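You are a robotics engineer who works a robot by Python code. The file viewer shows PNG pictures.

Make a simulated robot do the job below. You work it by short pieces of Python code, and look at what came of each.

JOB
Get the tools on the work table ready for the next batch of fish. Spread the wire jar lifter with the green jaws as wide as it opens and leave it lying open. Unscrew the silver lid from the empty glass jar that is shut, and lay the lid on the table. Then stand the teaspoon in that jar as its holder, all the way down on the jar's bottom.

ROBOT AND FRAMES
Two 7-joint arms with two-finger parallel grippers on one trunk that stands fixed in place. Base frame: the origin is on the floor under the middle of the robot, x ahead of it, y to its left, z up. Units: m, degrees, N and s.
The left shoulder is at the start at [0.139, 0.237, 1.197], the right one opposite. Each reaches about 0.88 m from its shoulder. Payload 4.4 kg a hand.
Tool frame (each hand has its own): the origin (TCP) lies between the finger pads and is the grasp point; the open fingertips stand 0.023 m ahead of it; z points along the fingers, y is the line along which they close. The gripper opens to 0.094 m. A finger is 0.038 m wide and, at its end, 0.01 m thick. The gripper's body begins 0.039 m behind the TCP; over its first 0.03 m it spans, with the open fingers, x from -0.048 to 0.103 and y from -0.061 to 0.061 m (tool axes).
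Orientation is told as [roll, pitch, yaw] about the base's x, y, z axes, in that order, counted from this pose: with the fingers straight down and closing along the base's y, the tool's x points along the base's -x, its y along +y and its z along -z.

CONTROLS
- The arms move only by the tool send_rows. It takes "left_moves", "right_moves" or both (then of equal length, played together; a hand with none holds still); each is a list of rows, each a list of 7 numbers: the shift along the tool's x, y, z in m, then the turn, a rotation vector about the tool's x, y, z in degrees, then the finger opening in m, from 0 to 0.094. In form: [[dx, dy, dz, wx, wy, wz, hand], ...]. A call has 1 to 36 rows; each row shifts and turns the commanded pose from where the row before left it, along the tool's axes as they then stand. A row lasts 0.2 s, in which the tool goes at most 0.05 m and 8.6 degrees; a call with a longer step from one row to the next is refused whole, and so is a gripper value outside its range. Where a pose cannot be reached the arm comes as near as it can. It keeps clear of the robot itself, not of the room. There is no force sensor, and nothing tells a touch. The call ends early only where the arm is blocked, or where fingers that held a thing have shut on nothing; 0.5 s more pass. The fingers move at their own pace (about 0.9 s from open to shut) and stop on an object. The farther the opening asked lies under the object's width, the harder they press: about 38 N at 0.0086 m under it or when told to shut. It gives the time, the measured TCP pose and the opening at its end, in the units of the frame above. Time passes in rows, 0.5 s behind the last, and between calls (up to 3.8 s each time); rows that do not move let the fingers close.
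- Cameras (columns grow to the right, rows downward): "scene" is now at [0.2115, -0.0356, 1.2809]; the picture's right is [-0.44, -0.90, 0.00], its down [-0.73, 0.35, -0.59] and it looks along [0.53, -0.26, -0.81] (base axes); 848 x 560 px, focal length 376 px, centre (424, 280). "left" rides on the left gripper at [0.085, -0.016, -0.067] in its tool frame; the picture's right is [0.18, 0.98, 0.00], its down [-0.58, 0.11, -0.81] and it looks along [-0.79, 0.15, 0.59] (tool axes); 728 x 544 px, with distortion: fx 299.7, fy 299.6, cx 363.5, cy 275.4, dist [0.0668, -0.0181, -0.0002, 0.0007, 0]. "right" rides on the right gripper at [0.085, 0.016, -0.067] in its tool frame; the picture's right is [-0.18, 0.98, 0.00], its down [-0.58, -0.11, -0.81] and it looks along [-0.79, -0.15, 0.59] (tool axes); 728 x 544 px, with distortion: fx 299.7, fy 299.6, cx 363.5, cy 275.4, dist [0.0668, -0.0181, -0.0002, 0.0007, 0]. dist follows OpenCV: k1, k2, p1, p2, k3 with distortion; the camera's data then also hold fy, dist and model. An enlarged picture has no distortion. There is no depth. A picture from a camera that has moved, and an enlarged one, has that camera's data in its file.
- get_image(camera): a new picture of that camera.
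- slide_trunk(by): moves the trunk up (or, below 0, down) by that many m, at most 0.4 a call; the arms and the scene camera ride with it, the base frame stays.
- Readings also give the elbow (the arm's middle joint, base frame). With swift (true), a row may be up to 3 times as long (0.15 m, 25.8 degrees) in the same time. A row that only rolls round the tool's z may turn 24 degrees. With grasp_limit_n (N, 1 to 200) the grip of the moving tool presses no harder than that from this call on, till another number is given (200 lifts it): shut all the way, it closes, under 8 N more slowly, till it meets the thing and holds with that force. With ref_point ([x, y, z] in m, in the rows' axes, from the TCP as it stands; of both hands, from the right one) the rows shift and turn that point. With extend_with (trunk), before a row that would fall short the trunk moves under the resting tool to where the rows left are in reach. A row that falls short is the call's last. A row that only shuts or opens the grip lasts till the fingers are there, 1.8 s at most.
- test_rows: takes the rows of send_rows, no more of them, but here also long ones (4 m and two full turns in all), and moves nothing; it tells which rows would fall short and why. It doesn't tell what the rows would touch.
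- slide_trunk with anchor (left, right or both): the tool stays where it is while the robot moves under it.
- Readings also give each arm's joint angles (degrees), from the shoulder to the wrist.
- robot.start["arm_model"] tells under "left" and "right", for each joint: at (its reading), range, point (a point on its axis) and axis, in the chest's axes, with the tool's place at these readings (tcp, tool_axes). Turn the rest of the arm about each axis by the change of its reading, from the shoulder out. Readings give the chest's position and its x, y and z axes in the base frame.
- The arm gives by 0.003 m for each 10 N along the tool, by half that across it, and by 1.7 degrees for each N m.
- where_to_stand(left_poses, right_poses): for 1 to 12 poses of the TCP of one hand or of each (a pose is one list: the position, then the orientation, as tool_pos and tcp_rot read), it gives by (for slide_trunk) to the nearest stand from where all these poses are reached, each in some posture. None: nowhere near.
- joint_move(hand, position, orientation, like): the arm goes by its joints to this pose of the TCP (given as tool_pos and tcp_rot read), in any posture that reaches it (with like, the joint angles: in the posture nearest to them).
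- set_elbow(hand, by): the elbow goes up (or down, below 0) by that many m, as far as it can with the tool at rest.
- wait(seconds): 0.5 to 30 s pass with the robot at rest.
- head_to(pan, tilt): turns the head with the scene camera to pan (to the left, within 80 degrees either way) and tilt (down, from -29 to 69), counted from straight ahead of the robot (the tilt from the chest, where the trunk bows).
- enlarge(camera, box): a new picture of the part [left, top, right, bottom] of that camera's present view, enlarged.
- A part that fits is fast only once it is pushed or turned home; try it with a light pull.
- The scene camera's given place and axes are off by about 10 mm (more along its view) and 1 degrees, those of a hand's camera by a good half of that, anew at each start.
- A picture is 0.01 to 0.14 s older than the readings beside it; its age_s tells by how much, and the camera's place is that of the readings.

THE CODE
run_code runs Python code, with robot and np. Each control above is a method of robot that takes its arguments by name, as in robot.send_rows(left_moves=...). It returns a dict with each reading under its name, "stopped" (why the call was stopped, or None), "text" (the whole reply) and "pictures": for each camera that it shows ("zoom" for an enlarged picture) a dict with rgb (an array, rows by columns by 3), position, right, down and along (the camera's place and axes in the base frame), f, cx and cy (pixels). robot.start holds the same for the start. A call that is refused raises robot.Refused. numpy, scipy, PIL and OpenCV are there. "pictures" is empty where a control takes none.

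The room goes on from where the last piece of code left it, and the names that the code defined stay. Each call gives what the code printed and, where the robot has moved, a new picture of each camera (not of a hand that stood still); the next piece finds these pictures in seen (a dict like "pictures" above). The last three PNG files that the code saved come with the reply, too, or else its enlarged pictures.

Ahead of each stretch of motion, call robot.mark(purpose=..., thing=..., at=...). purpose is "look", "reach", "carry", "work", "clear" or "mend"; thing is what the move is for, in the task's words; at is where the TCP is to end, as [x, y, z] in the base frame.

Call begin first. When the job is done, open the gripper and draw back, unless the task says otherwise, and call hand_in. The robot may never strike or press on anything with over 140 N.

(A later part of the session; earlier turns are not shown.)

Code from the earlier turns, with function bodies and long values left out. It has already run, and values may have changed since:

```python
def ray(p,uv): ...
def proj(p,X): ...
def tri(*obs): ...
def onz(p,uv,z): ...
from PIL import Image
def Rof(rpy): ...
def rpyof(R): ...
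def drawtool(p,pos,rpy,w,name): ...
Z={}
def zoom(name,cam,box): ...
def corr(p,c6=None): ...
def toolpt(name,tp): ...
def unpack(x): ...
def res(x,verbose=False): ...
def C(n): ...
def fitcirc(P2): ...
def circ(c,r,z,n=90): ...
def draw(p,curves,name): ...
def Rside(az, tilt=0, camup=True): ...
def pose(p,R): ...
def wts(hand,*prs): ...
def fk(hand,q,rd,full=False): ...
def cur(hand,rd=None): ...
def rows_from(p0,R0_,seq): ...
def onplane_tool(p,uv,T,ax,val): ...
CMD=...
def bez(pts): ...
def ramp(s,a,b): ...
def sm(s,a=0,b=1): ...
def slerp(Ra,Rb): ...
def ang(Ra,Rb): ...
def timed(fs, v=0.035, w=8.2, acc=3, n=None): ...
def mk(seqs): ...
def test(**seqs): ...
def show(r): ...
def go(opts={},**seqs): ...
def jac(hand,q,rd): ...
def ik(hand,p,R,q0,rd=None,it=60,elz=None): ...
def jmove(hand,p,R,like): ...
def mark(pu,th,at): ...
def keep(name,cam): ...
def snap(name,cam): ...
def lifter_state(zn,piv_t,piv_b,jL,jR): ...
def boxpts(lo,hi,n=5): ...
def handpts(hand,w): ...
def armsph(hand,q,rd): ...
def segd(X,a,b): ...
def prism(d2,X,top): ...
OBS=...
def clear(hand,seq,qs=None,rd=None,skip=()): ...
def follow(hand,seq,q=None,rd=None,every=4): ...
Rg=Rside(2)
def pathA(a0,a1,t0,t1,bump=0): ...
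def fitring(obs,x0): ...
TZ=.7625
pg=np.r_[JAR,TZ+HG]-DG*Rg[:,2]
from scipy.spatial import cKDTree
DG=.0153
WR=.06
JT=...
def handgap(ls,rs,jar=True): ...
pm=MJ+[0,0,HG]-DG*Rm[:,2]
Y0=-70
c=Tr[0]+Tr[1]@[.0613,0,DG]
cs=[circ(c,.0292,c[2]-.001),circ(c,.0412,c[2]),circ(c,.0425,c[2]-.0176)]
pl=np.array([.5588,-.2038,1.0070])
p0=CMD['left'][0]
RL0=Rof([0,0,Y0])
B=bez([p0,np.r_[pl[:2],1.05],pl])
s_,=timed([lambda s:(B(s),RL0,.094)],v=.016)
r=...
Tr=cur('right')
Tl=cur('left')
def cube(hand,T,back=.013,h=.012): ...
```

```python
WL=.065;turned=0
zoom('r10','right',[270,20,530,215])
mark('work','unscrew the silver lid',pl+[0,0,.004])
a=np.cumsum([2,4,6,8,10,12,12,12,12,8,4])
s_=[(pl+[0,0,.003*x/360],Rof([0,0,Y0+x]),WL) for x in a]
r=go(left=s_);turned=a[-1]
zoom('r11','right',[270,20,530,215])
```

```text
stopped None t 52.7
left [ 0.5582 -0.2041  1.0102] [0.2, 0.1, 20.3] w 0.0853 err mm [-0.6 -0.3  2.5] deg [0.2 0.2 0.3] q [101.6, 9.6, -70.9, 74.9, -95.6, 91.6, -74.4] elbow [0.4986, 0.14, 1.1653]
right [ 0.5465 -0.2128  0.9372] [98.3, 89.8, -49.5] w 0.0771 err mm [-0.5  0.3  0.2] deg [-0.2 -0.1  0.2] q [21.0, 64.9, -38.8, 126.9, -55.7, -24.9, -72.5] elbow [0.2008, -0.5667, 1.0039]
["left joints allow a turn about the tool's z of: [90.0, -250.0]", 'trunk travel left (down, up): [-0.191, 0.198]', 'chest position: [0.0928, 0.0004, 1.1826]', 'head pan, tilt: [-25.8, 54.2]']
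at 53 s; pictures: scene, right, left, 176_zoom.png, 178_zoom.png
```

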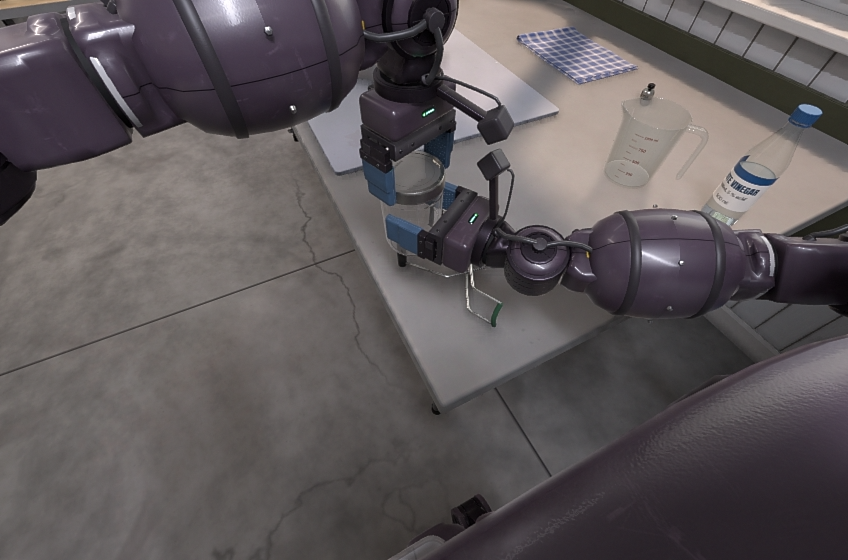

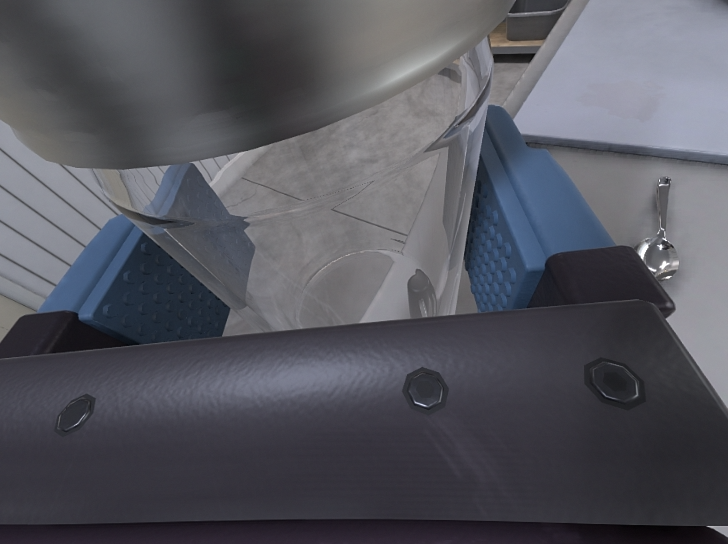

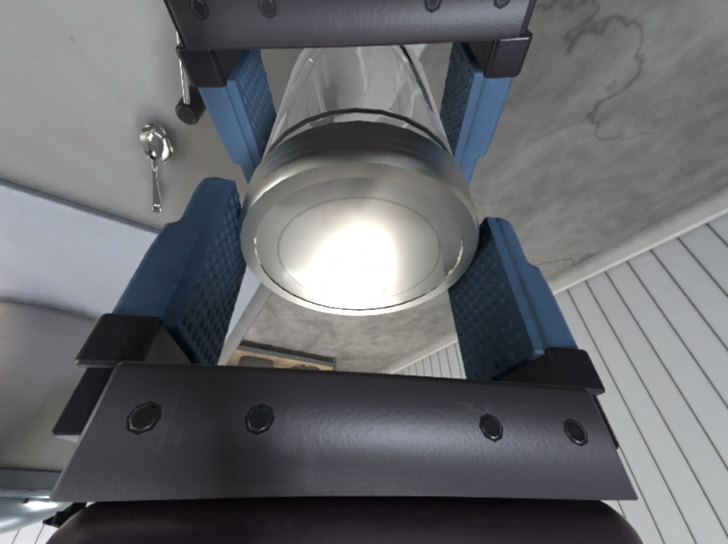

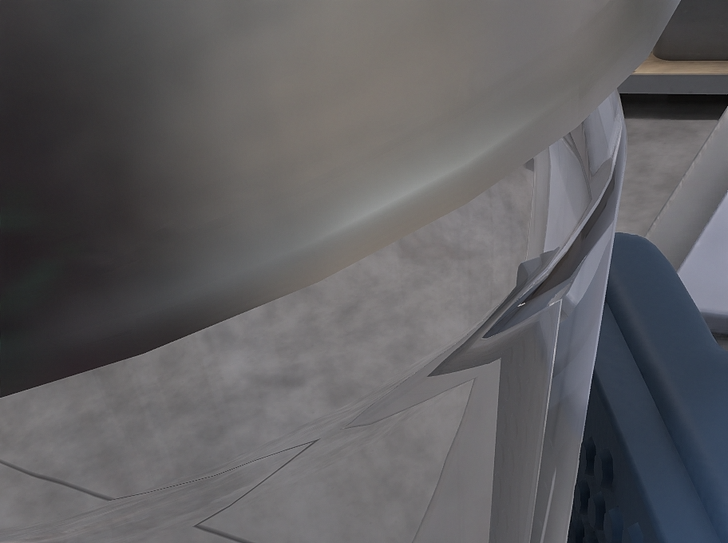

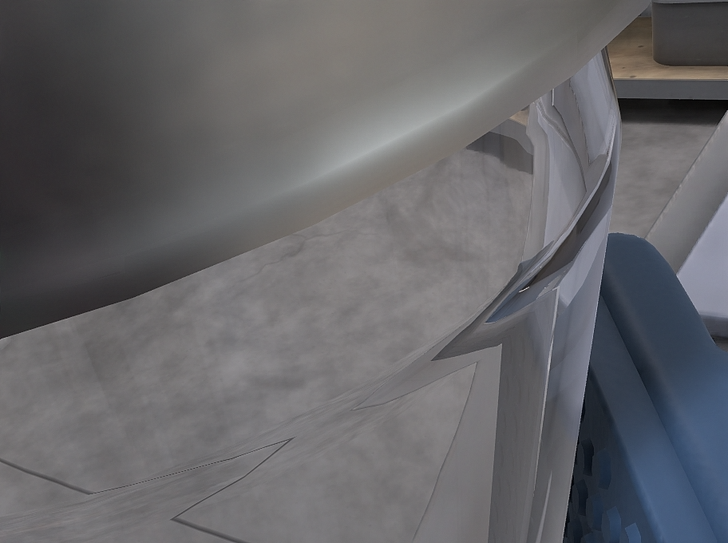

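```python
a=90+np.cumsum([5,10]+[15]*14+[9,4]);print(a[-1])
z0=CMD['left'][0][2]
s_=[(np.r_[pl[:2],z0+.002*ramp(x,90,130)+.0112*(x-90)/360],Rof([0,0,Y0+x]),WL) for x in a]
t=test(left=s_)
if t.startswith('every'):
    mark('work','unscrew the silver lid',s_[-1][0])
    r=go(left=s_);turned=a[-1]
    zoom('s15','scene',[330,90,530,270])
```

```text
328
test {'left': 18} every row is in reach
stopped None t 56.8
left [ 0.5592 -0.2053  1.0182] [0.0, 0.0, -101.9] w 0.0853 err mm [ 0.4 -1.5  1. ] deg [0.  0.  0.1] q [94.5, 6.1, -59.5, 74.7, -106.8, 101.4, 161.7] elbow [0.4905, 0.132, 1.1218]
right [ 0.5463 -0.2126  0.9376] [-40.0, 89.6, 172.1] w 0.0771 err mm [-0.7  0.5  0.6] deg [0.1 0.4 0.1] q [21.2, 65.1, -39.1, 127.0, -54.9, -25.1, -72.6] elbow [0.1987, -0.5667, 1.0001]
["left joints allow a turn about the tool's z of: [330.0, -10.0]", 'trunk travel left (down, up): [-0.191, 0.198]', 'chest position: [0.0925, 0.0005, 1.183]', 'head pan, tilt: [-25.8, 54.2]']
at 57 s; pictures: scene, right, left, 182_zoom.png
```

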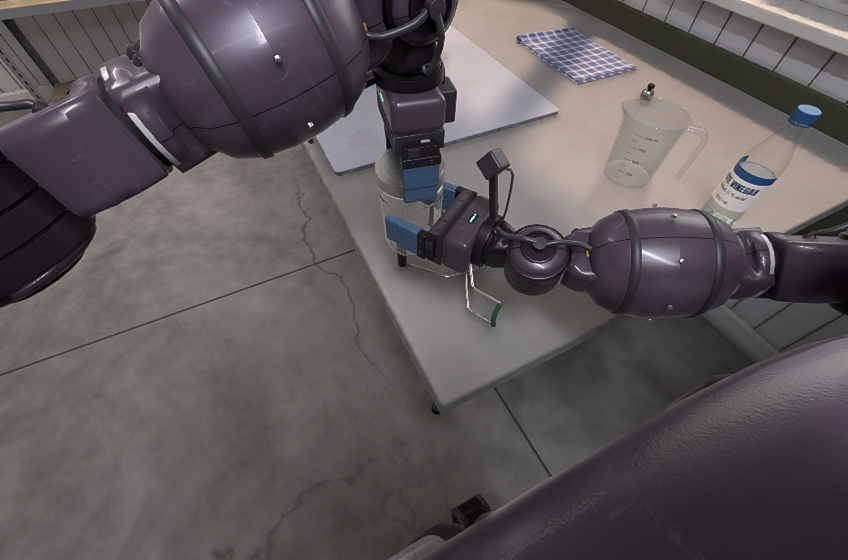

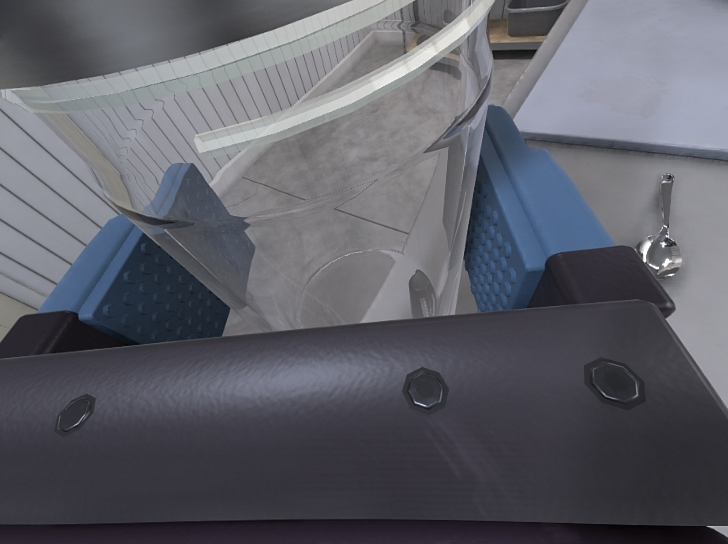

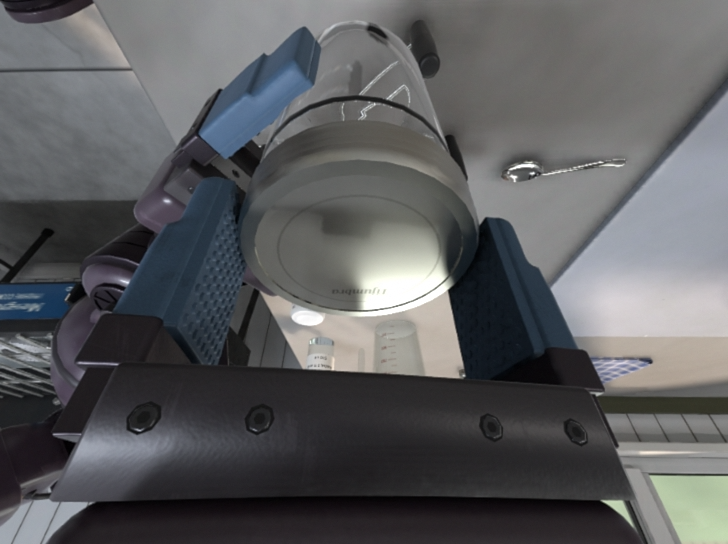

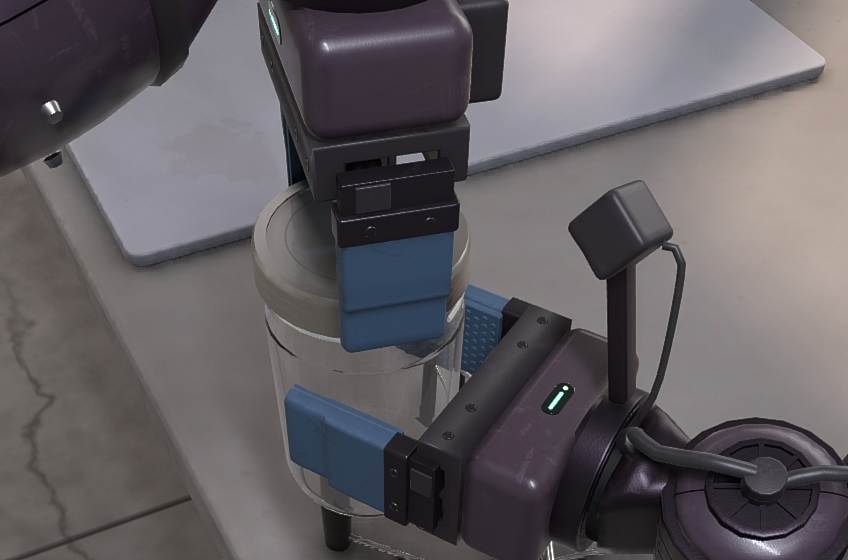

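```python
keep('L11','left');keep('R11','right')
zoom('l11','left',[485,120,645,220]);zoom('r12','right',[620,160,710,290])
p0,RL1,_=CMD['left']
mark('work','lift the silver lid off the jar',p0+[0,0,.006])
r=go(left=[(p0+[0,0,d],RL1,WL) for d in(.002,.0045,.006)])
```

```text
stopped None t 57.6
left [ 0.5591 -0.2035  1.0227] [0.1, 0.0, -101.9] w 0.0853 err mm [ 0.3  0.3 -0.5] deg [-0.  -0.1  0.1] q [94.9, 6.2, -59.2, 75.0, -106.5, 101.7, 161.9] elbow [0.4929, 0.1312, 1.1245]
right [ 0.5461 -0.2125  0.9379] [-33.6, 89.7, 178.4] w 0.0771 err mm [-0.9  0.6  0.9] deg [ 0.   0.3 -0. ] q [21.2, 65.1, -39.1, 127.1, -55.0, -25.1, -72.7] elbow [0.1987, -0.5667, 1.0001]
["left joints allow a turn about the tool's z of: [330.0, -10.0]", 'trunk travel left (down, up): [-0.191, 0.198]', 'chest position: [0.0925, 0.0005, 1.183]', 'head pan, tilt: [-25.8, 54.2]']
at 58 s; pictures: scene, right, left, 184_zoom.png, 185_zoom.png
```

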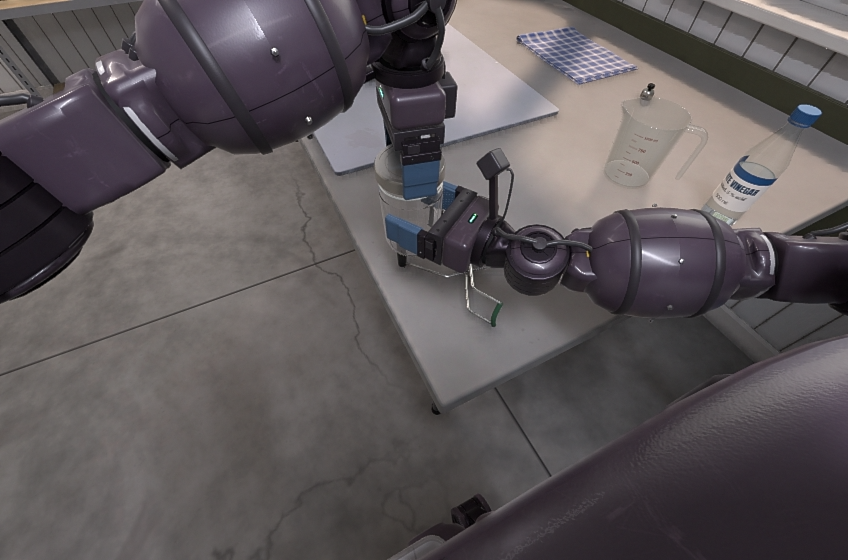

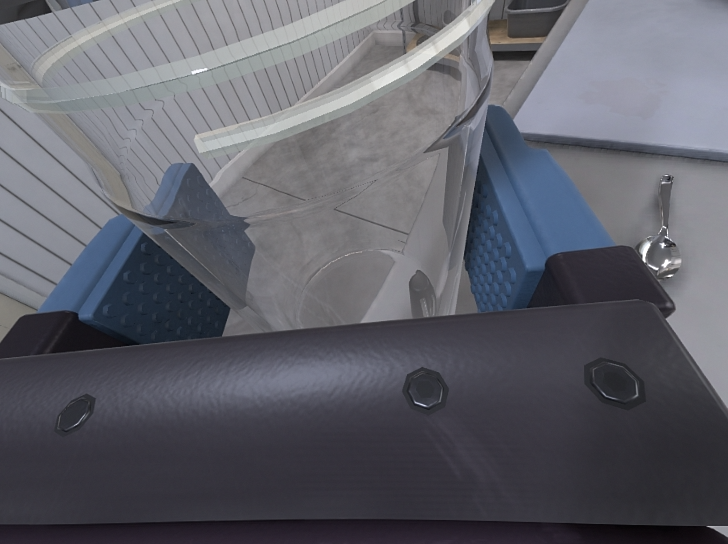

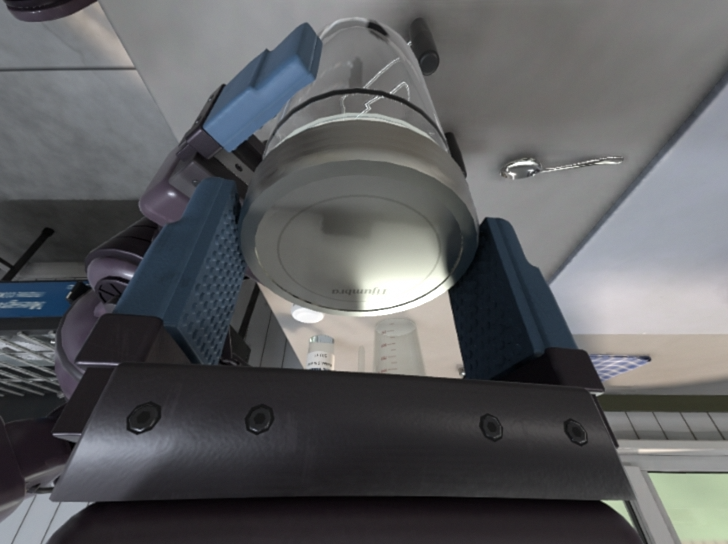

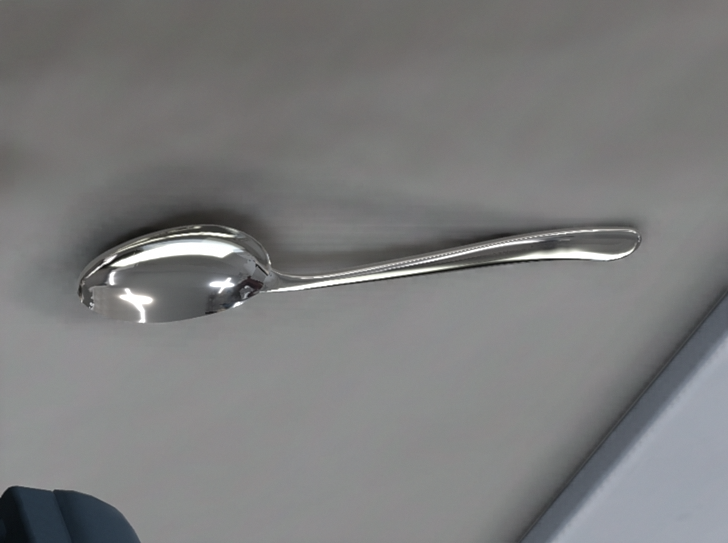

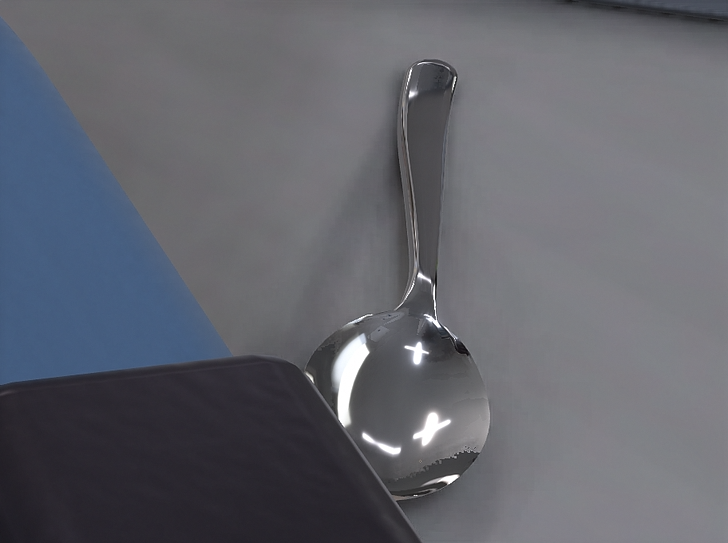

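```python
p0,RL1,_=CMD['left'];YL=Y0+turned
ZL=TZ+.0176-.0145+.023
def lidpath(xy,yaw,zend):
    e=np.r_[xy,zend]
    B=bez([p0,p0+[0,0,.075],p0+[-.02,.09,.05],np.r_[xy,zend+.16]+[0,.03,0],np.r_[xy,zend+.10],e])
    return lambda s:(B(s),Rof([0,0,YL+(yaw-YL)*ramp(s,.1,.75)]),WL)
for xy in((.415,-.218),(.41,-.21),(.42,-.205),(.52,-.21),(.70,-.215)):
    s_,=timed([lidpath(xy,112 if xy[0]<.6 else YL,ZL)]);print(xy);test(left=s_);qs=follow('left',s_,every=30);clear('left',s_,qs)
```

```text
(0.415, -0.218)
test {'left': 24} left hand would fall short: row 17, 18, 19, 20, 21, 22, 23, 24 (row 17: the arm would meet the other arm; short by 0.016 m and 7.0 degrees; the last pose is in reach with the trunk moved by 0.05 m; with extend_with the robot looks for a place from which the rows are in reach)
0 [  96.    7.  -58.   75. -106.  103.  162.] elbow [0.4927 0.1312 1.1292]
23 [  83.    0.  -87.   82. -114.   79.   33.] elbow [0.4531 0.1185 1.0268]
{'table': (0.0031, 23), 'lifter': (0.0126, 23)}
(0.41, -0.21)
test {'left': 24} left hand would fall short: row 20, 21, 22, 23, 24 (row 20: the arm would meet the other arm; short by 0.007 m and 2.0 degrees; the last pose is in reach with the trunk moved by 0.05 m; with extend_with the robot looks for a place from which the rows are in reach)
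0 [  96.    7.  -58.   75. -106.  103.  162.] elbow [0.4927 0.1312 1.1292]
23 [  82.    1.  -87.   84. -115.   80.   35.] elbow [0.4551 0.1259 1.0254]
{'table': (0.0031, 23), 'lifter': (0.0126, 23)}
(0.42, -0.205)
test {'left': 24} left hand would fall short: row 21, 22, 23, 24 (row 21: the arm would meet the other arm; short by 0.032 m and 0.0 degrees; the last pose is in reach with the trunk moved by 0.05 m; with extend_with the robot looks for a place from which the rows are in reach)
0 [  96.    7.  -58.   75. -106.  103.  162.] elbow [0.4927 0.1312 1.1292]
23 [  82.    2.  -87.   84. -115.   80.   33.] elbow [0.4573 0.1318 1.0257]
{'table': (0.0031, 23), 'lifter': (0.0126, 23)}
(0.52, -0.21)
test {'left': 24} left hand would fall short: row 21, 22, 23, 24 (row 21: the arm would meet the other arm; short by 0.01 m and 0.0 degrees; the last pose is in reach with the trunk moved by -0.05 m; with extend_with the robot looks for a place from which the rows are in reach)
0 [  96.    7.  -58.   75. -106.  103.  162.] elbow [0.4927 0.1312 1.1292]
23 [  84.    1.  -82.   66. -111.   78.   17.] elbow [0.4585 0.1208 1.036 ]
{'table': (0.0031, 23), 'lifter': (0.0079, 23)}
(0.7, -0.215)
test {'left': 13} left hand would fall short: row 9, 10, 11, 12, 13 (row 9: the arm would meet the robot's body; short by 0.004 m and 0.0 degrees; the last pose is in reach with the trunk moved by -0.1 m; with extend_with the robot looks for a place from which the rows are in reach)
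0 [  96.    7.  -58.   75. -106.  103.  162.] elbow [0.4926 0.1311 1.1291]
12 [  92.  -21.  -63.   -1. -114.   70.  117.] elbow [0.4332 0.057  1.0479]
{'table': (0.0031, 12), 'lifter': (0.0342, 10), 'lifter/arm': (0.079, 12)}
at 58 s; pictures: scene
```

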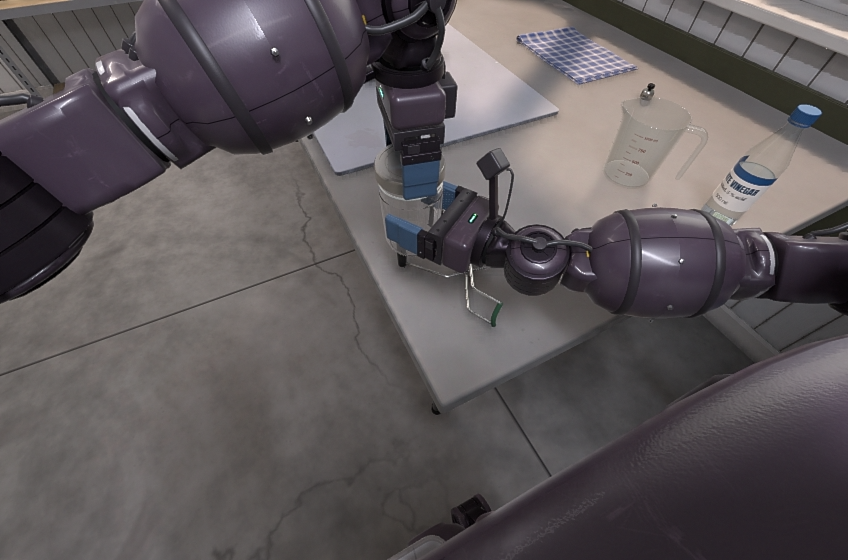

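```python
LXY=np.array([.416,-.214]);YE=114
LT=np.vstack([np.c_[.0435*np.cos(t),.0435*np.sin(t),np.full(36,z)] for z in(.0085,.026) for t in [np.linspace(0,2*np.pi,36)]])
def both(zl,zr):
    Bl=bez([p0,p0+[0,0,.08],p0+[-.01,.02,.07],np.r_[LXY,1.0]+[.0,.02,0],np.r_[LXY,ZL+.12],np.r_[LXY,ZL+zl]])
    e=pg+[0,0,zr];Br=bez([pm,pg+[-.01,.03,.125],pg+[0,0,.11],e])
    return timed([lambda s:(Bl(s),Rof([0,0,YL+(YE-YL)*ramp(s,.08,.82)]),WL),lambda s:(Br(sm(s,.08,1)),Rside(32-30*sm(s,.1,.65)),WR)],v=.03)
ls,rs=both(0,0);test(left=ls,right=rs)
ql=follow('left',ls);qr=follow('right',rs);clear('left',ls,ql);clear('right',rs,qr,skip=('jar',))
print(handgap(ls,rs))
print('lid-jar',[round(cKDTree(LT@a[1].T+a[0]).query(np.vstack([JT,handpts('right',.078)])@b[1].T+b[0])[0].min(),3) for a,b in zip(ls,rs)])
print('lid-lifter',min(OBS['lifter'](LT@R.T+p).min() for p,R,w in ls),'jar-lifter',min(OBS['lifter'](JT@R.T+p).min() for p,R,w in rs))
print(np.c_[[s[0] for s in ls],[s[0] for s in rs]])
```

```text
test {'left': 24, 'right': 24} every row is in reach
0 [  96.    6.  -59.   75. -106.  103.  162.] elbow [0.4923 0.1305 1.1286]
4 [  99.    8.  -58.   78. -102.  104.  140.] elbow [0.4973 0.1352 1.1514]
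8 [  98.    9.  -60.   85. -100.  103.  113.] elbow [0.4988 0.1434 1.1455]
12 [  95.    9.  -65.   91. -102.   99.   87.] elbow [0.4955 0.1454 1.1233]
16 [  92.    7.  -73.   93. -105.   93.   59.] elbow [0.487  0.1392 1.0953]
20 [  87.    3.  -83.   88. -111.   84.   38.] elbow [0.47   0.1278 1.0561]
23 [  83.    1.  -87.   82. -114.   79.   35.] elbow [0.4547 0.1223 1.0271]
0 [ 21.  65. -39. 127. -56. -25. -72.] elbow [ 0.1977 -0.5663  1.001 ]
4 [ 17.  67. -34. 125. -59. -24. -67.] elbow [ 0.1785 -0.5752  1.0104]
8 [  8.  70. -23. 120. -62. -26. -58.] elbow [ 0.1421 -0.59    1.0331]
12 [  5.  70. -18. 112. -62. -30. -55.] elbow [ 0.1293 -0.5913  1.0346]
16 [  5.  65. -18. 104. -72. -27. -47.] elbow [ 0.1249 -0.5783  1.0061]
20 [  7.  60. -21.  96. -87. -27. -35.] elbow [ 0.1306 -0.5622  0.9781]
23 [  8.  60. -22.  94. -90. -28. -33.] elbow [ 0.1331 -0.5592  0.9735]
{'table': (0.0031, 23), 'lifter': (0.0126, 23)}
{'table': (0.008, 23), 'table/arm': (0.0074, 23), 'lifter': (0.0414, 17), 'lifter/arm': (0.043, 23), 'timer': (0.0473, 23), 'timer/arm': (0.025, 23)}
[0.012 0.029 0.038 0.044 0.046 0.047 0.048 0.065 0.09  0.114 0.134 0.146 0.159 0.169 0.178 0.182 0.172 0.162 0.152 0.144 0.136 0.13  0.127 0.127]
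lid-jar [np.float64(0.009), np.float64(0.026), np.float64(0.03), np.float64(0.036), np.float64(0.044), np.float64(0.044), np.float64(0.046), np.float64(0.063), np.float64(0.089), np.float64(0.116), np.float64(0.134), np.float64(0.148), np.float64(0.162), np.float64(0.171), np.float64(0.179), np.float64(0.186), np.float64(0.191), np.float64(0.194), np.float64(0.195), np.float64(0.196), np.float64(0.196), np.float64(0.195), np.float64(0.195), np.float64(0.195)]
lid-lifter 0.016529608496541257 jar-lifter 0.04646213211330591
[[ 0.5587 -0.2037  1.0331  0.547  -0.2131  0.937 ]
 [ 0.5575 -0.2027  1.0506  0.547  -0.2132  0.937 ]
 [ 0.5554 -0.2015  1.0596  0.5479 -0.2184  0.9372]
 [ 0.552  -0.2003  1.0656  0.5501 -0.2311  0.9375]
 [ 0.5472 -0.199   1.0688  0.5534 -0.25    0.938 ]
 [ 0.5411 -0.1978  1.0693  0.5574 -0.2734  0.9384]
 [ 0.5337 -0.1968  1.0672  0.562  -0.2994  0.9386]
 [ 0.5252 -0.196   1.0628  0.5668 -0.3266  0.9384]
 [ 0.5156 -0.1956  1.0562  0.5717 -0.3534  0.9374]
 [ 0.5054 -0.1955  1.0474  0.5763 -0.3787  0.9355]
 [ 0.4947 -0.1958  1.0368  0.5806 -0.4015  0.9323]
 [ 0.4838 -0.1964  1.0244  0.5845 -0.4214  0.9278]
 [ 0.4729 -0.1974  1.0105  0.5878 -0.4379  0.9217]
 [ 0.4625 -0.1987  0.9952  0.5906 -0.4512  0.914 ]
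 [ 0.4528 -0.2003  0.9785  0.5928 -0.4615  0.9047]
 [ 0.4439 -0.2021  0.9608  0.5945 -0.4689  0.894 ]
 [ 0.4361 -0.204   0.942   0.5957 -0.4741  0.8822]
 [ 0.4296 -0.206   0.9223  0.5965 -0.4775  0.8697]
 [ 0.4244 -0.208   0.9017  0.5971 -0.4795  0.8572]
 [ 0.4201 -0.2101  0.8774  0.5974 -0.4807  0.8438]
 [ 0.4173 -0.2122  0.848   0.5976 -0.4813  0.8308]
 [ 0.4162 -0.2135  0.8183  0.5976 -0.4814  0.8224]
 [ 0.416  -0.2139  0.7985  0.5976 -0.4814  0.8198]
 [ 0.416  -0.214   0.7886  0.5976 -0.4814  0.8195]]
at 58 s; pictures: scene
```

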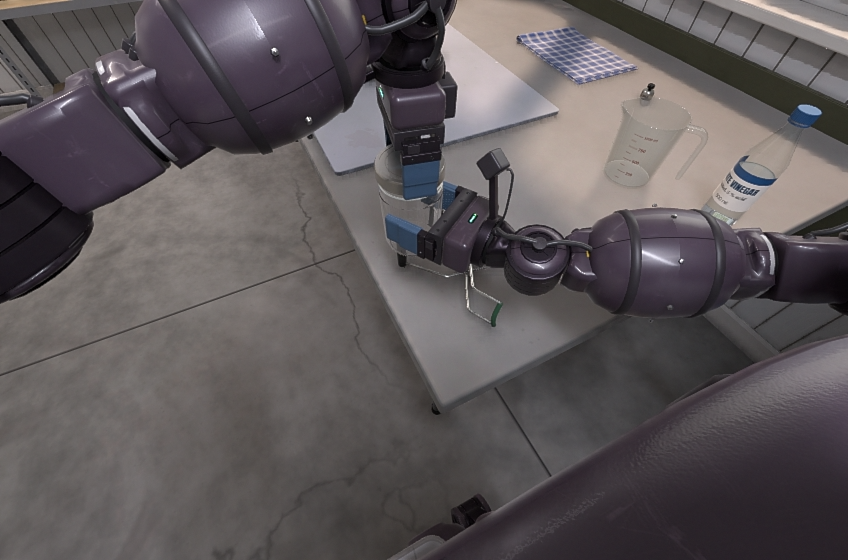

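```python
ls,rs=both(.012,.010);t=test(left=ls,right=rs)
if t.startswith('every'):
    mark('carry','silver lid to the table, glass jar back to its place',np.r_[LXY,ZL])
    r=go(left=ls,right=rs)
    zoom('s16','scene',[380,240,560,410])
```

```text
test {'left': 24, 'right': 24} every row is in reach
stopped None t 62.8
left [ 0.4147 -0.2145  0.8008] [0.0, -0.2, 114.0] w 0.0853 err mm [-1.3 -0.5  0.2] deg [ 0.2  0.1 -0. ] q [86.6, 1.3, -89.2, 83.7, -110.2, 77.3, 37.4] elbow [0.4649, 0.1191, 1.0494]
right [ 0.5971 -0.4834  0.8307] [-9.2, 89.8, 173.0] w 0.0771 err mm [-0.5 -2.   1.2] deg [0.  0.2 0.2] q [7.1, 60.6, -21.6, 95.4, -87.1, -27.6, -34.6] elbow [0.131, -0.5637, 0.9813]
["left joints allow a turn about the tool's z of: [210.0, -140.0]", "right joints allow a turn about the tool's z of: [200.0, -140.0]", 'trunk travel left (down, up): [-0.191, 0.198]', 'chest position: [0.0924, 0.0004, 1.1833]', 'head pan, tilt: [-25.8, 54.2]']
at 63 s; pictures: scene, right, left, 198_zoom.png
```

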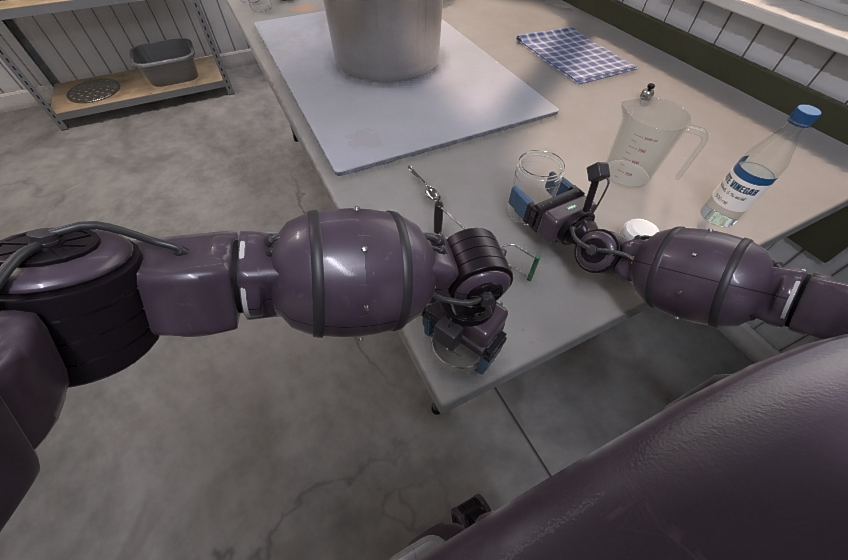

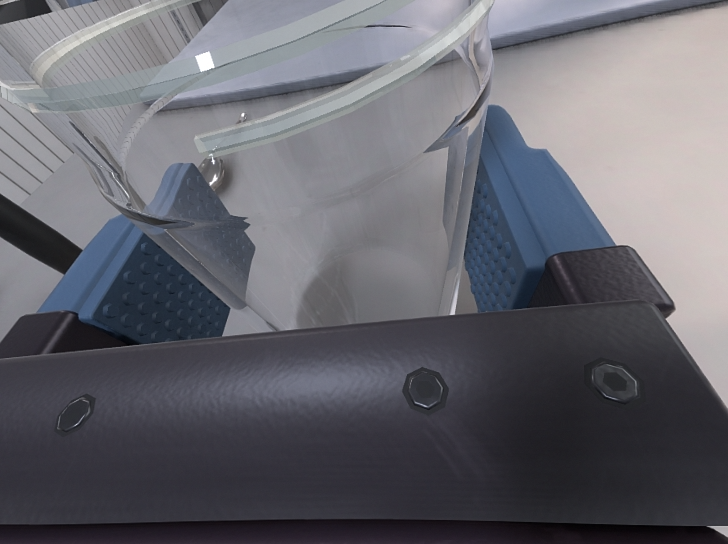

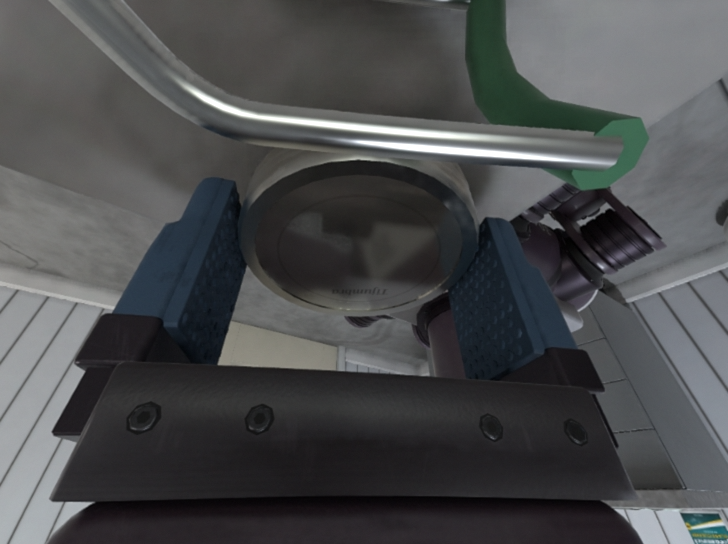

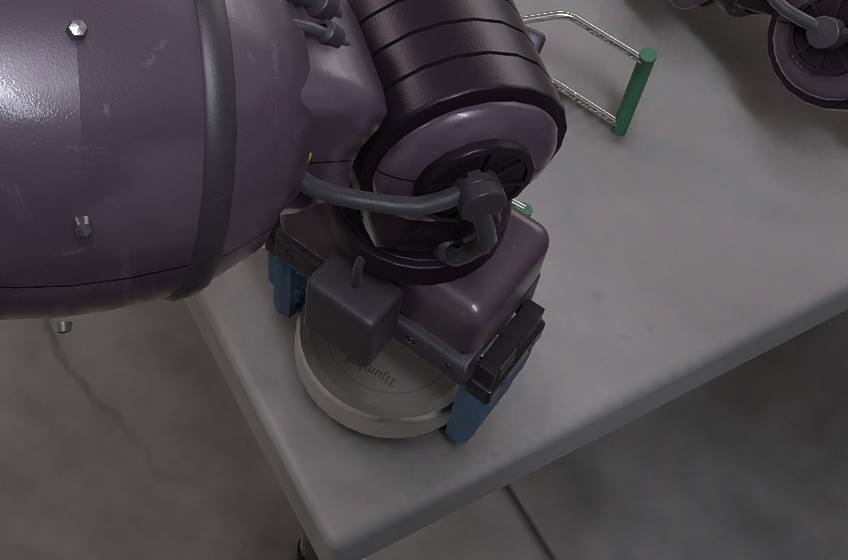

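```python
pL,RL2,_=CMD['left'];pR=CMD['right'][0]
eL=np.r_[LXY+[.001,0],ZL-.0022];eR=pg+[0,.001,-.0018]
ks=(.3,.6,.8,.92,1)
r=go(left=[(pL+(eL-pL)*k,RL2,WL) for k in ks],right=[(pR+(eR-pR)*k,Rg,WR) for k in ks])
zoom('s17','scene',[410,320,510,400]);zoom('s18','scene',[490,140,600,240])
```

```text
stopped None t 64.0
left [ 0.4178 -0.215   0.7874] [0.1, -0.2, 114.2] w 0.0853 err mm [ 0.8 -1.   1. ] deg [0.1 0.2 0.2] q [85.6, 0.7, -90.1, 81.7, -110.9, 76.2, 36.4] elbow [0.459, 0.1152, 1.0457]
right [ 0.5972 -0.4811  0.8211] [-170.9, 89.7, 11.2] w 0.0771 err mm [-0.4 -0.7  3.4] deg [ 0.1 -0.3  0.1] q [7.8, 59.7, -22.8, 93.8, -89.9, -28.7, -32.4] elbow [0.134, -0.5594, 0.9734]
["left joints allow a turn about the tool's z of: [210.0, -140.0]", "right joints allow a turn about the tool's z of: [200.0, -140.0]", 'trunk travel left (down, up): [-0.191, 0.198]', 'chest position: [0.0924, 0.0005, 1.1833]', 'head pan, tilt: [-25.8, 54.2]']
at 64 s; pictures: scene, right, left, 201_zoom.png, 202_zoom.png
```

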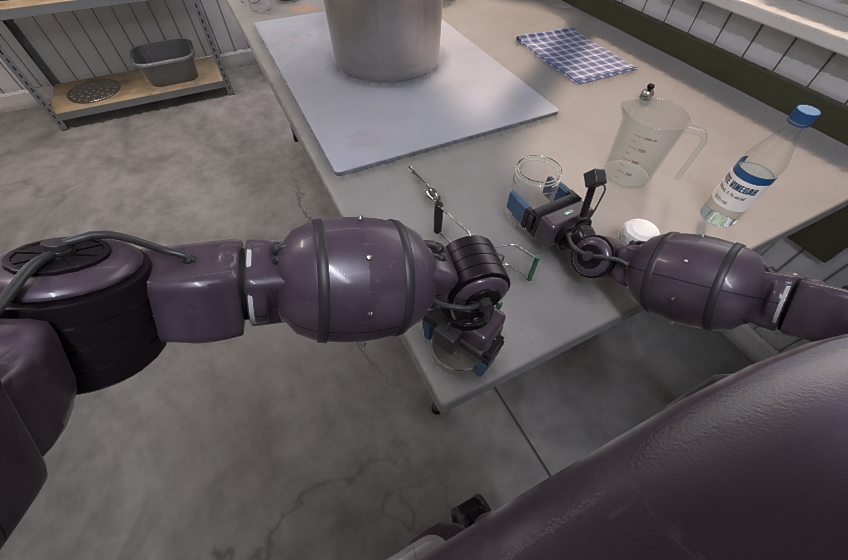

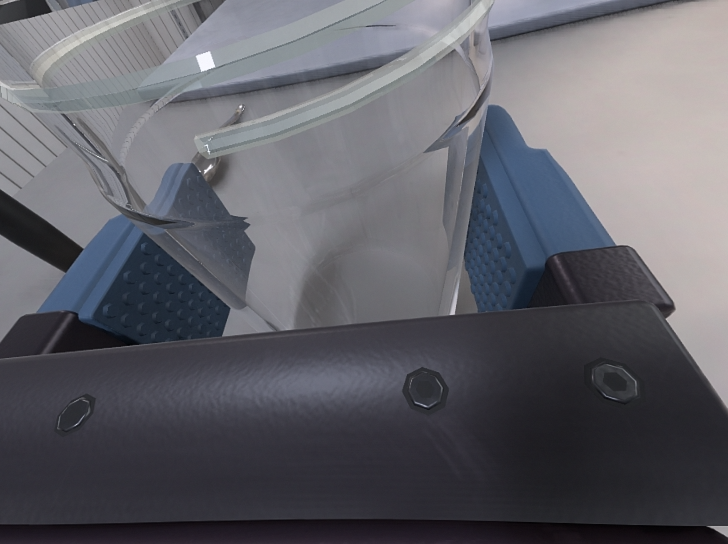

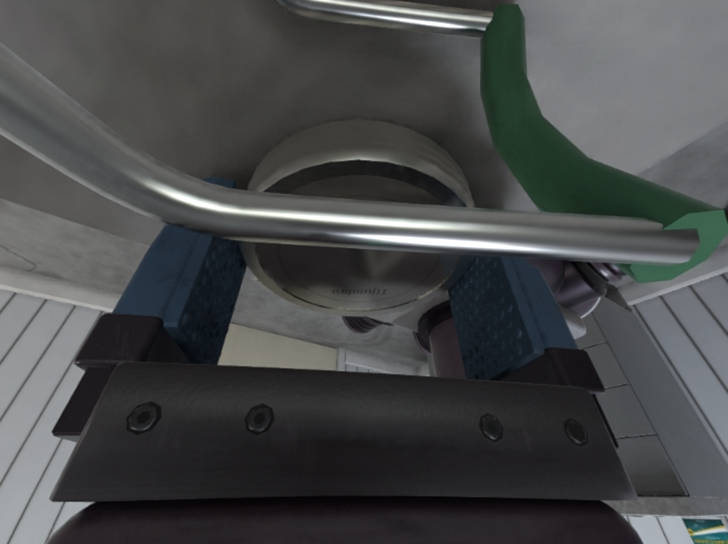

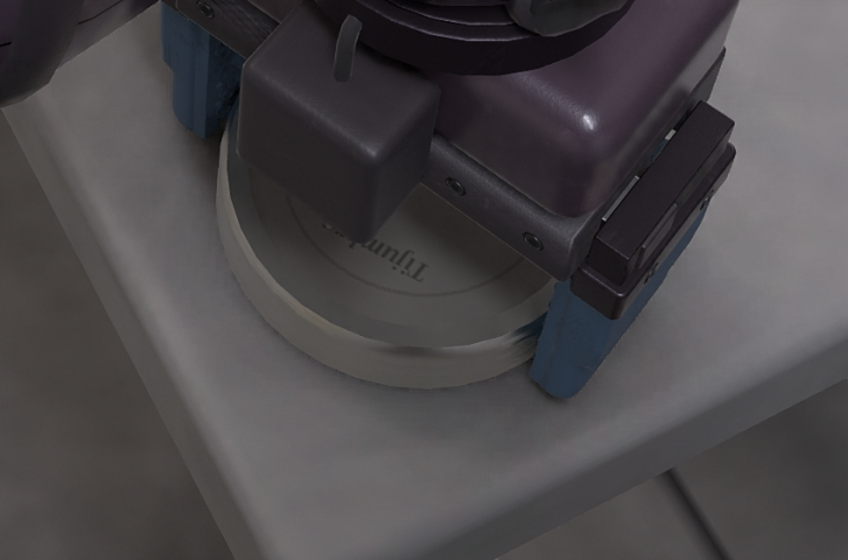

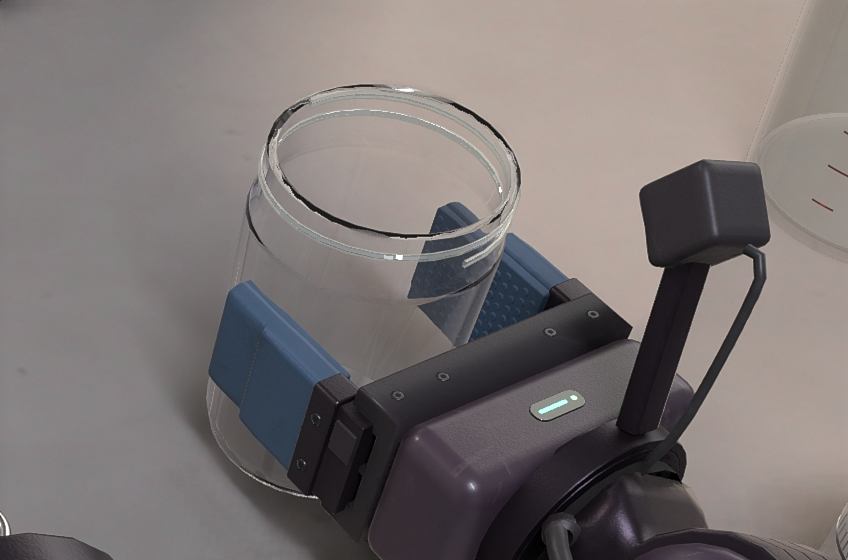

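```python
sp_tip=tri((C('s_spoon'),(279,181)),(C('r2'),(626,450)),(C('l11'),(640,240)),(C('r12'),(434,60)));print('tip',sp_tip)
sp_neck=tri((C('s_spoon'),(409,327)),(C('r2'),(630,364)),(C('l11'),(270,280)),(C('r12'),(418,312)),(C('l1'),(282,452)));print('neck',sp_neck)
sp_bowl=tri((C('s_spoon'),(484,426)),(C('r2'),(633,299)),(C('l1'),(243,372)),(C('r8'),(48,502)),(C('l11'),(79,291)));print('bowl',sp_bowl)
def ony(p,uv,y):
    o,d=ray(p,uv);return o+d*(y-o[1])/d[1]
for a,b in(((404,110),(452,110)),((404,160),(444,160)),((409,220),(440,220)),((413,270),(437,270))):
    for z in(.764,.77): print(z,onz(C('r12'),a,z),onz(C('r12'),b,z))
for uv in((620,244),(580,244),(540,247),(500,252),(450,260),(400,269),(350,278),(300,283)): print(uv,ony(C('l11'),uv,-.3402))
rim=[(268,145),(285,110),(330,90),(385,85),(450,100),(500,135),(519,175),(500,215),(450,235),(400,236),(340,220),(290,187)]
for z in(.876,.878,.88): print(z,fitcirc([onz(C('s18'),uv,z) for uv in rim]))
for pit in(0,5,10,15):
    print(pit,[wts('right',((x,-.34,.787),Rside(0,90+pit))) for x in(.835,.845,.855,.865)])
```

```text
tip (array([ 0.8587, -0.339 ,  0.7641]), [0.0018, 0.0018, 0.0033, 0.0002])
neck (array([ 0.7652, -0.3396,  0.7748]), [0.0009, 0.0009, 0.0028, 0.0002, 0.0015])
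bowl (array([ 0.7182, -0.3403,  0.7745]), [0.0008, 0.0014, 0.0031, 0.0005, 0.0014])
0.764 [ 0.8392 -0.3352  0.764 ] [ 0.8419 -0.3434  0.764 ]
0.77 [ 0.8308 -0.3333  0.77  ] [ 0.8334 -0.3413  0.77  ]
0.764 [ 0.8223 -0.3368  0.764 ] [ 0.8246 -0.3435  0.764 ]
0.77 [ 0.8143 -0.3349  0.77  ] [ 0.8166 -0.3414  0.77  ]
0.764 [ 0.8035 -0.3395  0.764 ] [ 0.8053 -0.3445  0.764 ]
0.77 [ 0.796  -0.3375  0.77  ] [ 0.7978 -0.3424  0.77  ]
0.764 [ 0.7887 -0.3415  0.764 ] [ 0.7902 -0.3453  0.764 ]
0.77 [ 0.7816 -0.3395  0.77  ] [ 0.7831 -0.3432  0.77  ]
(620, 244) [ 0.856  -0.3402  0.7587]
(580, 244) [ 0.8463 -0.3402  0.7583]
(540, 247) [ 0.8361 -0.3402  0.7592]
(500, 252) [ 0.8255 -0.3402  0.7608]
(450, 260) [ 0.8121 -0.3402  0.7636]
(400, 269) [ 0.7986 -0.3402  0.7668]
(350, 278) [ 0.7852 -0.3402  0.7699]
(300, 283) [ 0.7725 -0.3402  0.7715]
0.876 (array([ 0.6153, -0.4833]), np.float64(0.03888959153670705), np.float64(0.00039362307913776693))
0.878 (array([ 0.6134, -0.4812]), np.float64(0.038700318839647196), np.float64(0.00039170734541915013))
0.88 (array([ 0.6114, -0.479 ]), np.float64(0.03851104614260426), np.float64(0.00038979161170054206))
0 ['by: -0.1', 'by: -0.1', 'by: -0.1', 'by: None']
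5 ['by: -0.1', 'by: -0.1', 'by: None', 'by: None']
10 ['by: None', 'by: None', 'by: None', 'by: None']
15 ['by: None', 'by: None', 'by: None', 'by: None']
at 64 s; pictures: scene
```

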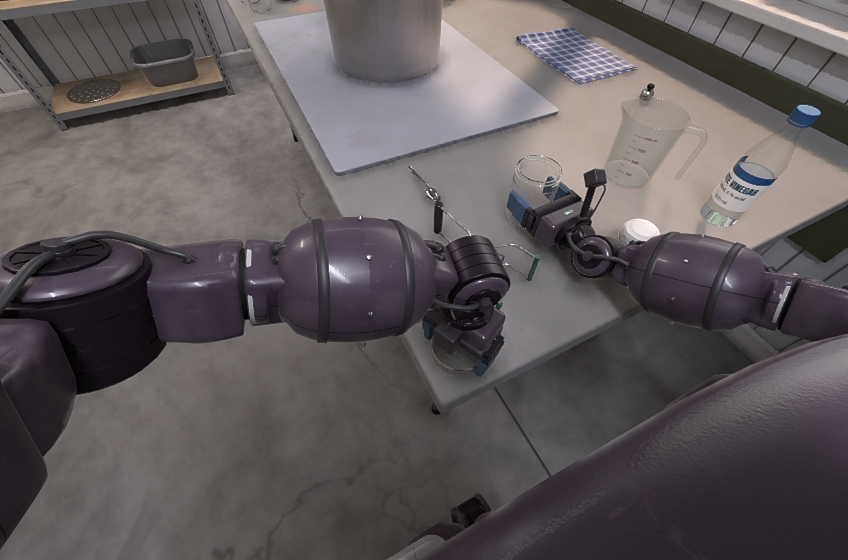

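```python
pL=CMD['left'][0]+[0,0,.001];pR=CMD['right'][0]+[0,0,.002]
eR=np.array([.80,-.345,1.01]);eL=np.array([.47,.03,1.05])
Bl=bez([pL,pL+[0,0,.16],eL])
def pathC(bump,t0=.15,t1=.95):
    Br=bez([pR,pR+[-.035,0,.07],pR+[-.03,0,.2],eR+[-.08,-.05,.0],eR])
    return timed([lambda s:(Bl(s),RL2,.094),lambda s:(Br(s),Rside(2-2*s+bump*np.sin(np.pi*ramp(s,.12,1)),90*sm(s,t0,t1)),.094-.062*ramp(s,.45,.8))],v=.032)
for bump in(0,10,18):
    ls,rs=pathC(bump);print(bump);test(left=ls,right=rs);qr=follow('right',rs);clear('right',rs,qr);clear('right',rs[4:],qr[4:])
ql=follow('left',ls,every=30);clear('left',ls,ql)
```

```text
0
test {'left': 18, 'right': 18} every row is in reach
0 [  7.  60. -21.  96. -87. -28. -35.] elbow [ 0.1281 -0.5627  0.979 ]
4 [  8.  84. -24. 114. -34. -31. -66.] elbow [ 0.1541 -0.6134  1.12  ]
8 [  52.   95.  -55.  114.   48.  -37. -120.] elbow [ 0.2349 -0.601   1.2177]
12 [  74.   76.  -60.   90.   83.  -74. -149.] elbow [ 0.3529 -0.5464  1.1862]
16 [  87.   55.  -64.   56.   86.  -90. -161.] elbow [ 0.4574 -0.4348  1.1736]
17 [  88.   53.  -64.   54.   86.  -90. -161.] elbow [ 0.4625 -0.4263  1.1735]
{'table': (0.0174, 0), 'table/arm': (0.016, 0), 'lifter': (0.0397, 1), 'lifter/arm': (0.0451, 0), 'jar': (0.0022, 2), 'timer': (0.0438, 1), 'timer/arm': (0.0276, 0)}
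{'jar': (0.0287, 0)}
10
test {'left': 18, 'right': 18} every row is in reach
0 [  7.  60. -21.  96. -87. -28. -35.] elbow [ 0.1281 -0.5627  0.979 ]
4 [  7.  85. -23. 112. -46. -23. -55.] elbow [ 0.1503 -0.6146  1.1255]
8 [  71.   98.  -79.  112.   56.  -24. -132.] elbow [ 0.2395 -0.5954  1.2501]
12 [  88.   80.  -81.   89.   93.  -64. -158.] elbow [ 0.3556 -0.5414  1.2352]
16 [  95.   57.  -83.   56.   99.  -82. -162.] elbow [ 0.4592 -0.4323  1.2123]
17 [  95.   55.  -83.   54.   99.  -83. -162.] elbow [ 0.4642 -0.4239  1.2106]
{'table': (0.0175, 0), 'table/arm': (0.0161, 0), 'lifter': (0.0397, 1), 'lifter/arm': (0.0452, 0), 'jar': (0.0011, 2), 'timer': (0.0438, 1), 'timer/arm': (0.0276, 0)}
{'jar': (0.0284, 0)}
18
test {'left': 18, 'right': 18} every row is in reach
0 [  7.  60. -21.  96. -87. -28. -35.] elbow [ 0.128  -0.5627  0.9791]
4 [  5.  83. -19. 109. -62. -15. -42.] elbow [ 0.1428 -0.6138  1.1168]
8 [ 121.   94. -140.  109.   50.   -6. -125.] elbow [ 0.2709 -0.5681  1.3149]
12 [ 135.   28. -198.   88.   57.   40.  -73.] elbow [ 0.4661 -0.2398  1.3879]
16 [ 121.   18. -208.   56.   48.   67.  -32.] elbow [ 0.5023 -0.2008  1.2891]
17 [ 121.   18. -209.   53.   48.   68.  -30.] elbow [ 0.5037 -0.2023  1.2833]
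{'table': (0.0176, 0), 'table/arm': (0.0162, 0), 'lifter': (0.0397, 1), 'lifter/arm': (0.0452, 0), 'jar': (0.0, 2), 'timer': (0.0438, 1), 'timer/arm': (0.0276, 0)}
{'jar': (0.0277, 0)}
0 [  86.    1.  -89.   83. -111.   77.   37.] elbow [0.4634 0.1185 1.0489]
17 [ 95.  47. -68. 125. -88.  92.  32.] elbow [0.4878 0.3764 1.1984]
{'table': (0.0122, 0), 'lifter': (0.0217, 0)}
at 64 s; pictures: scene
```

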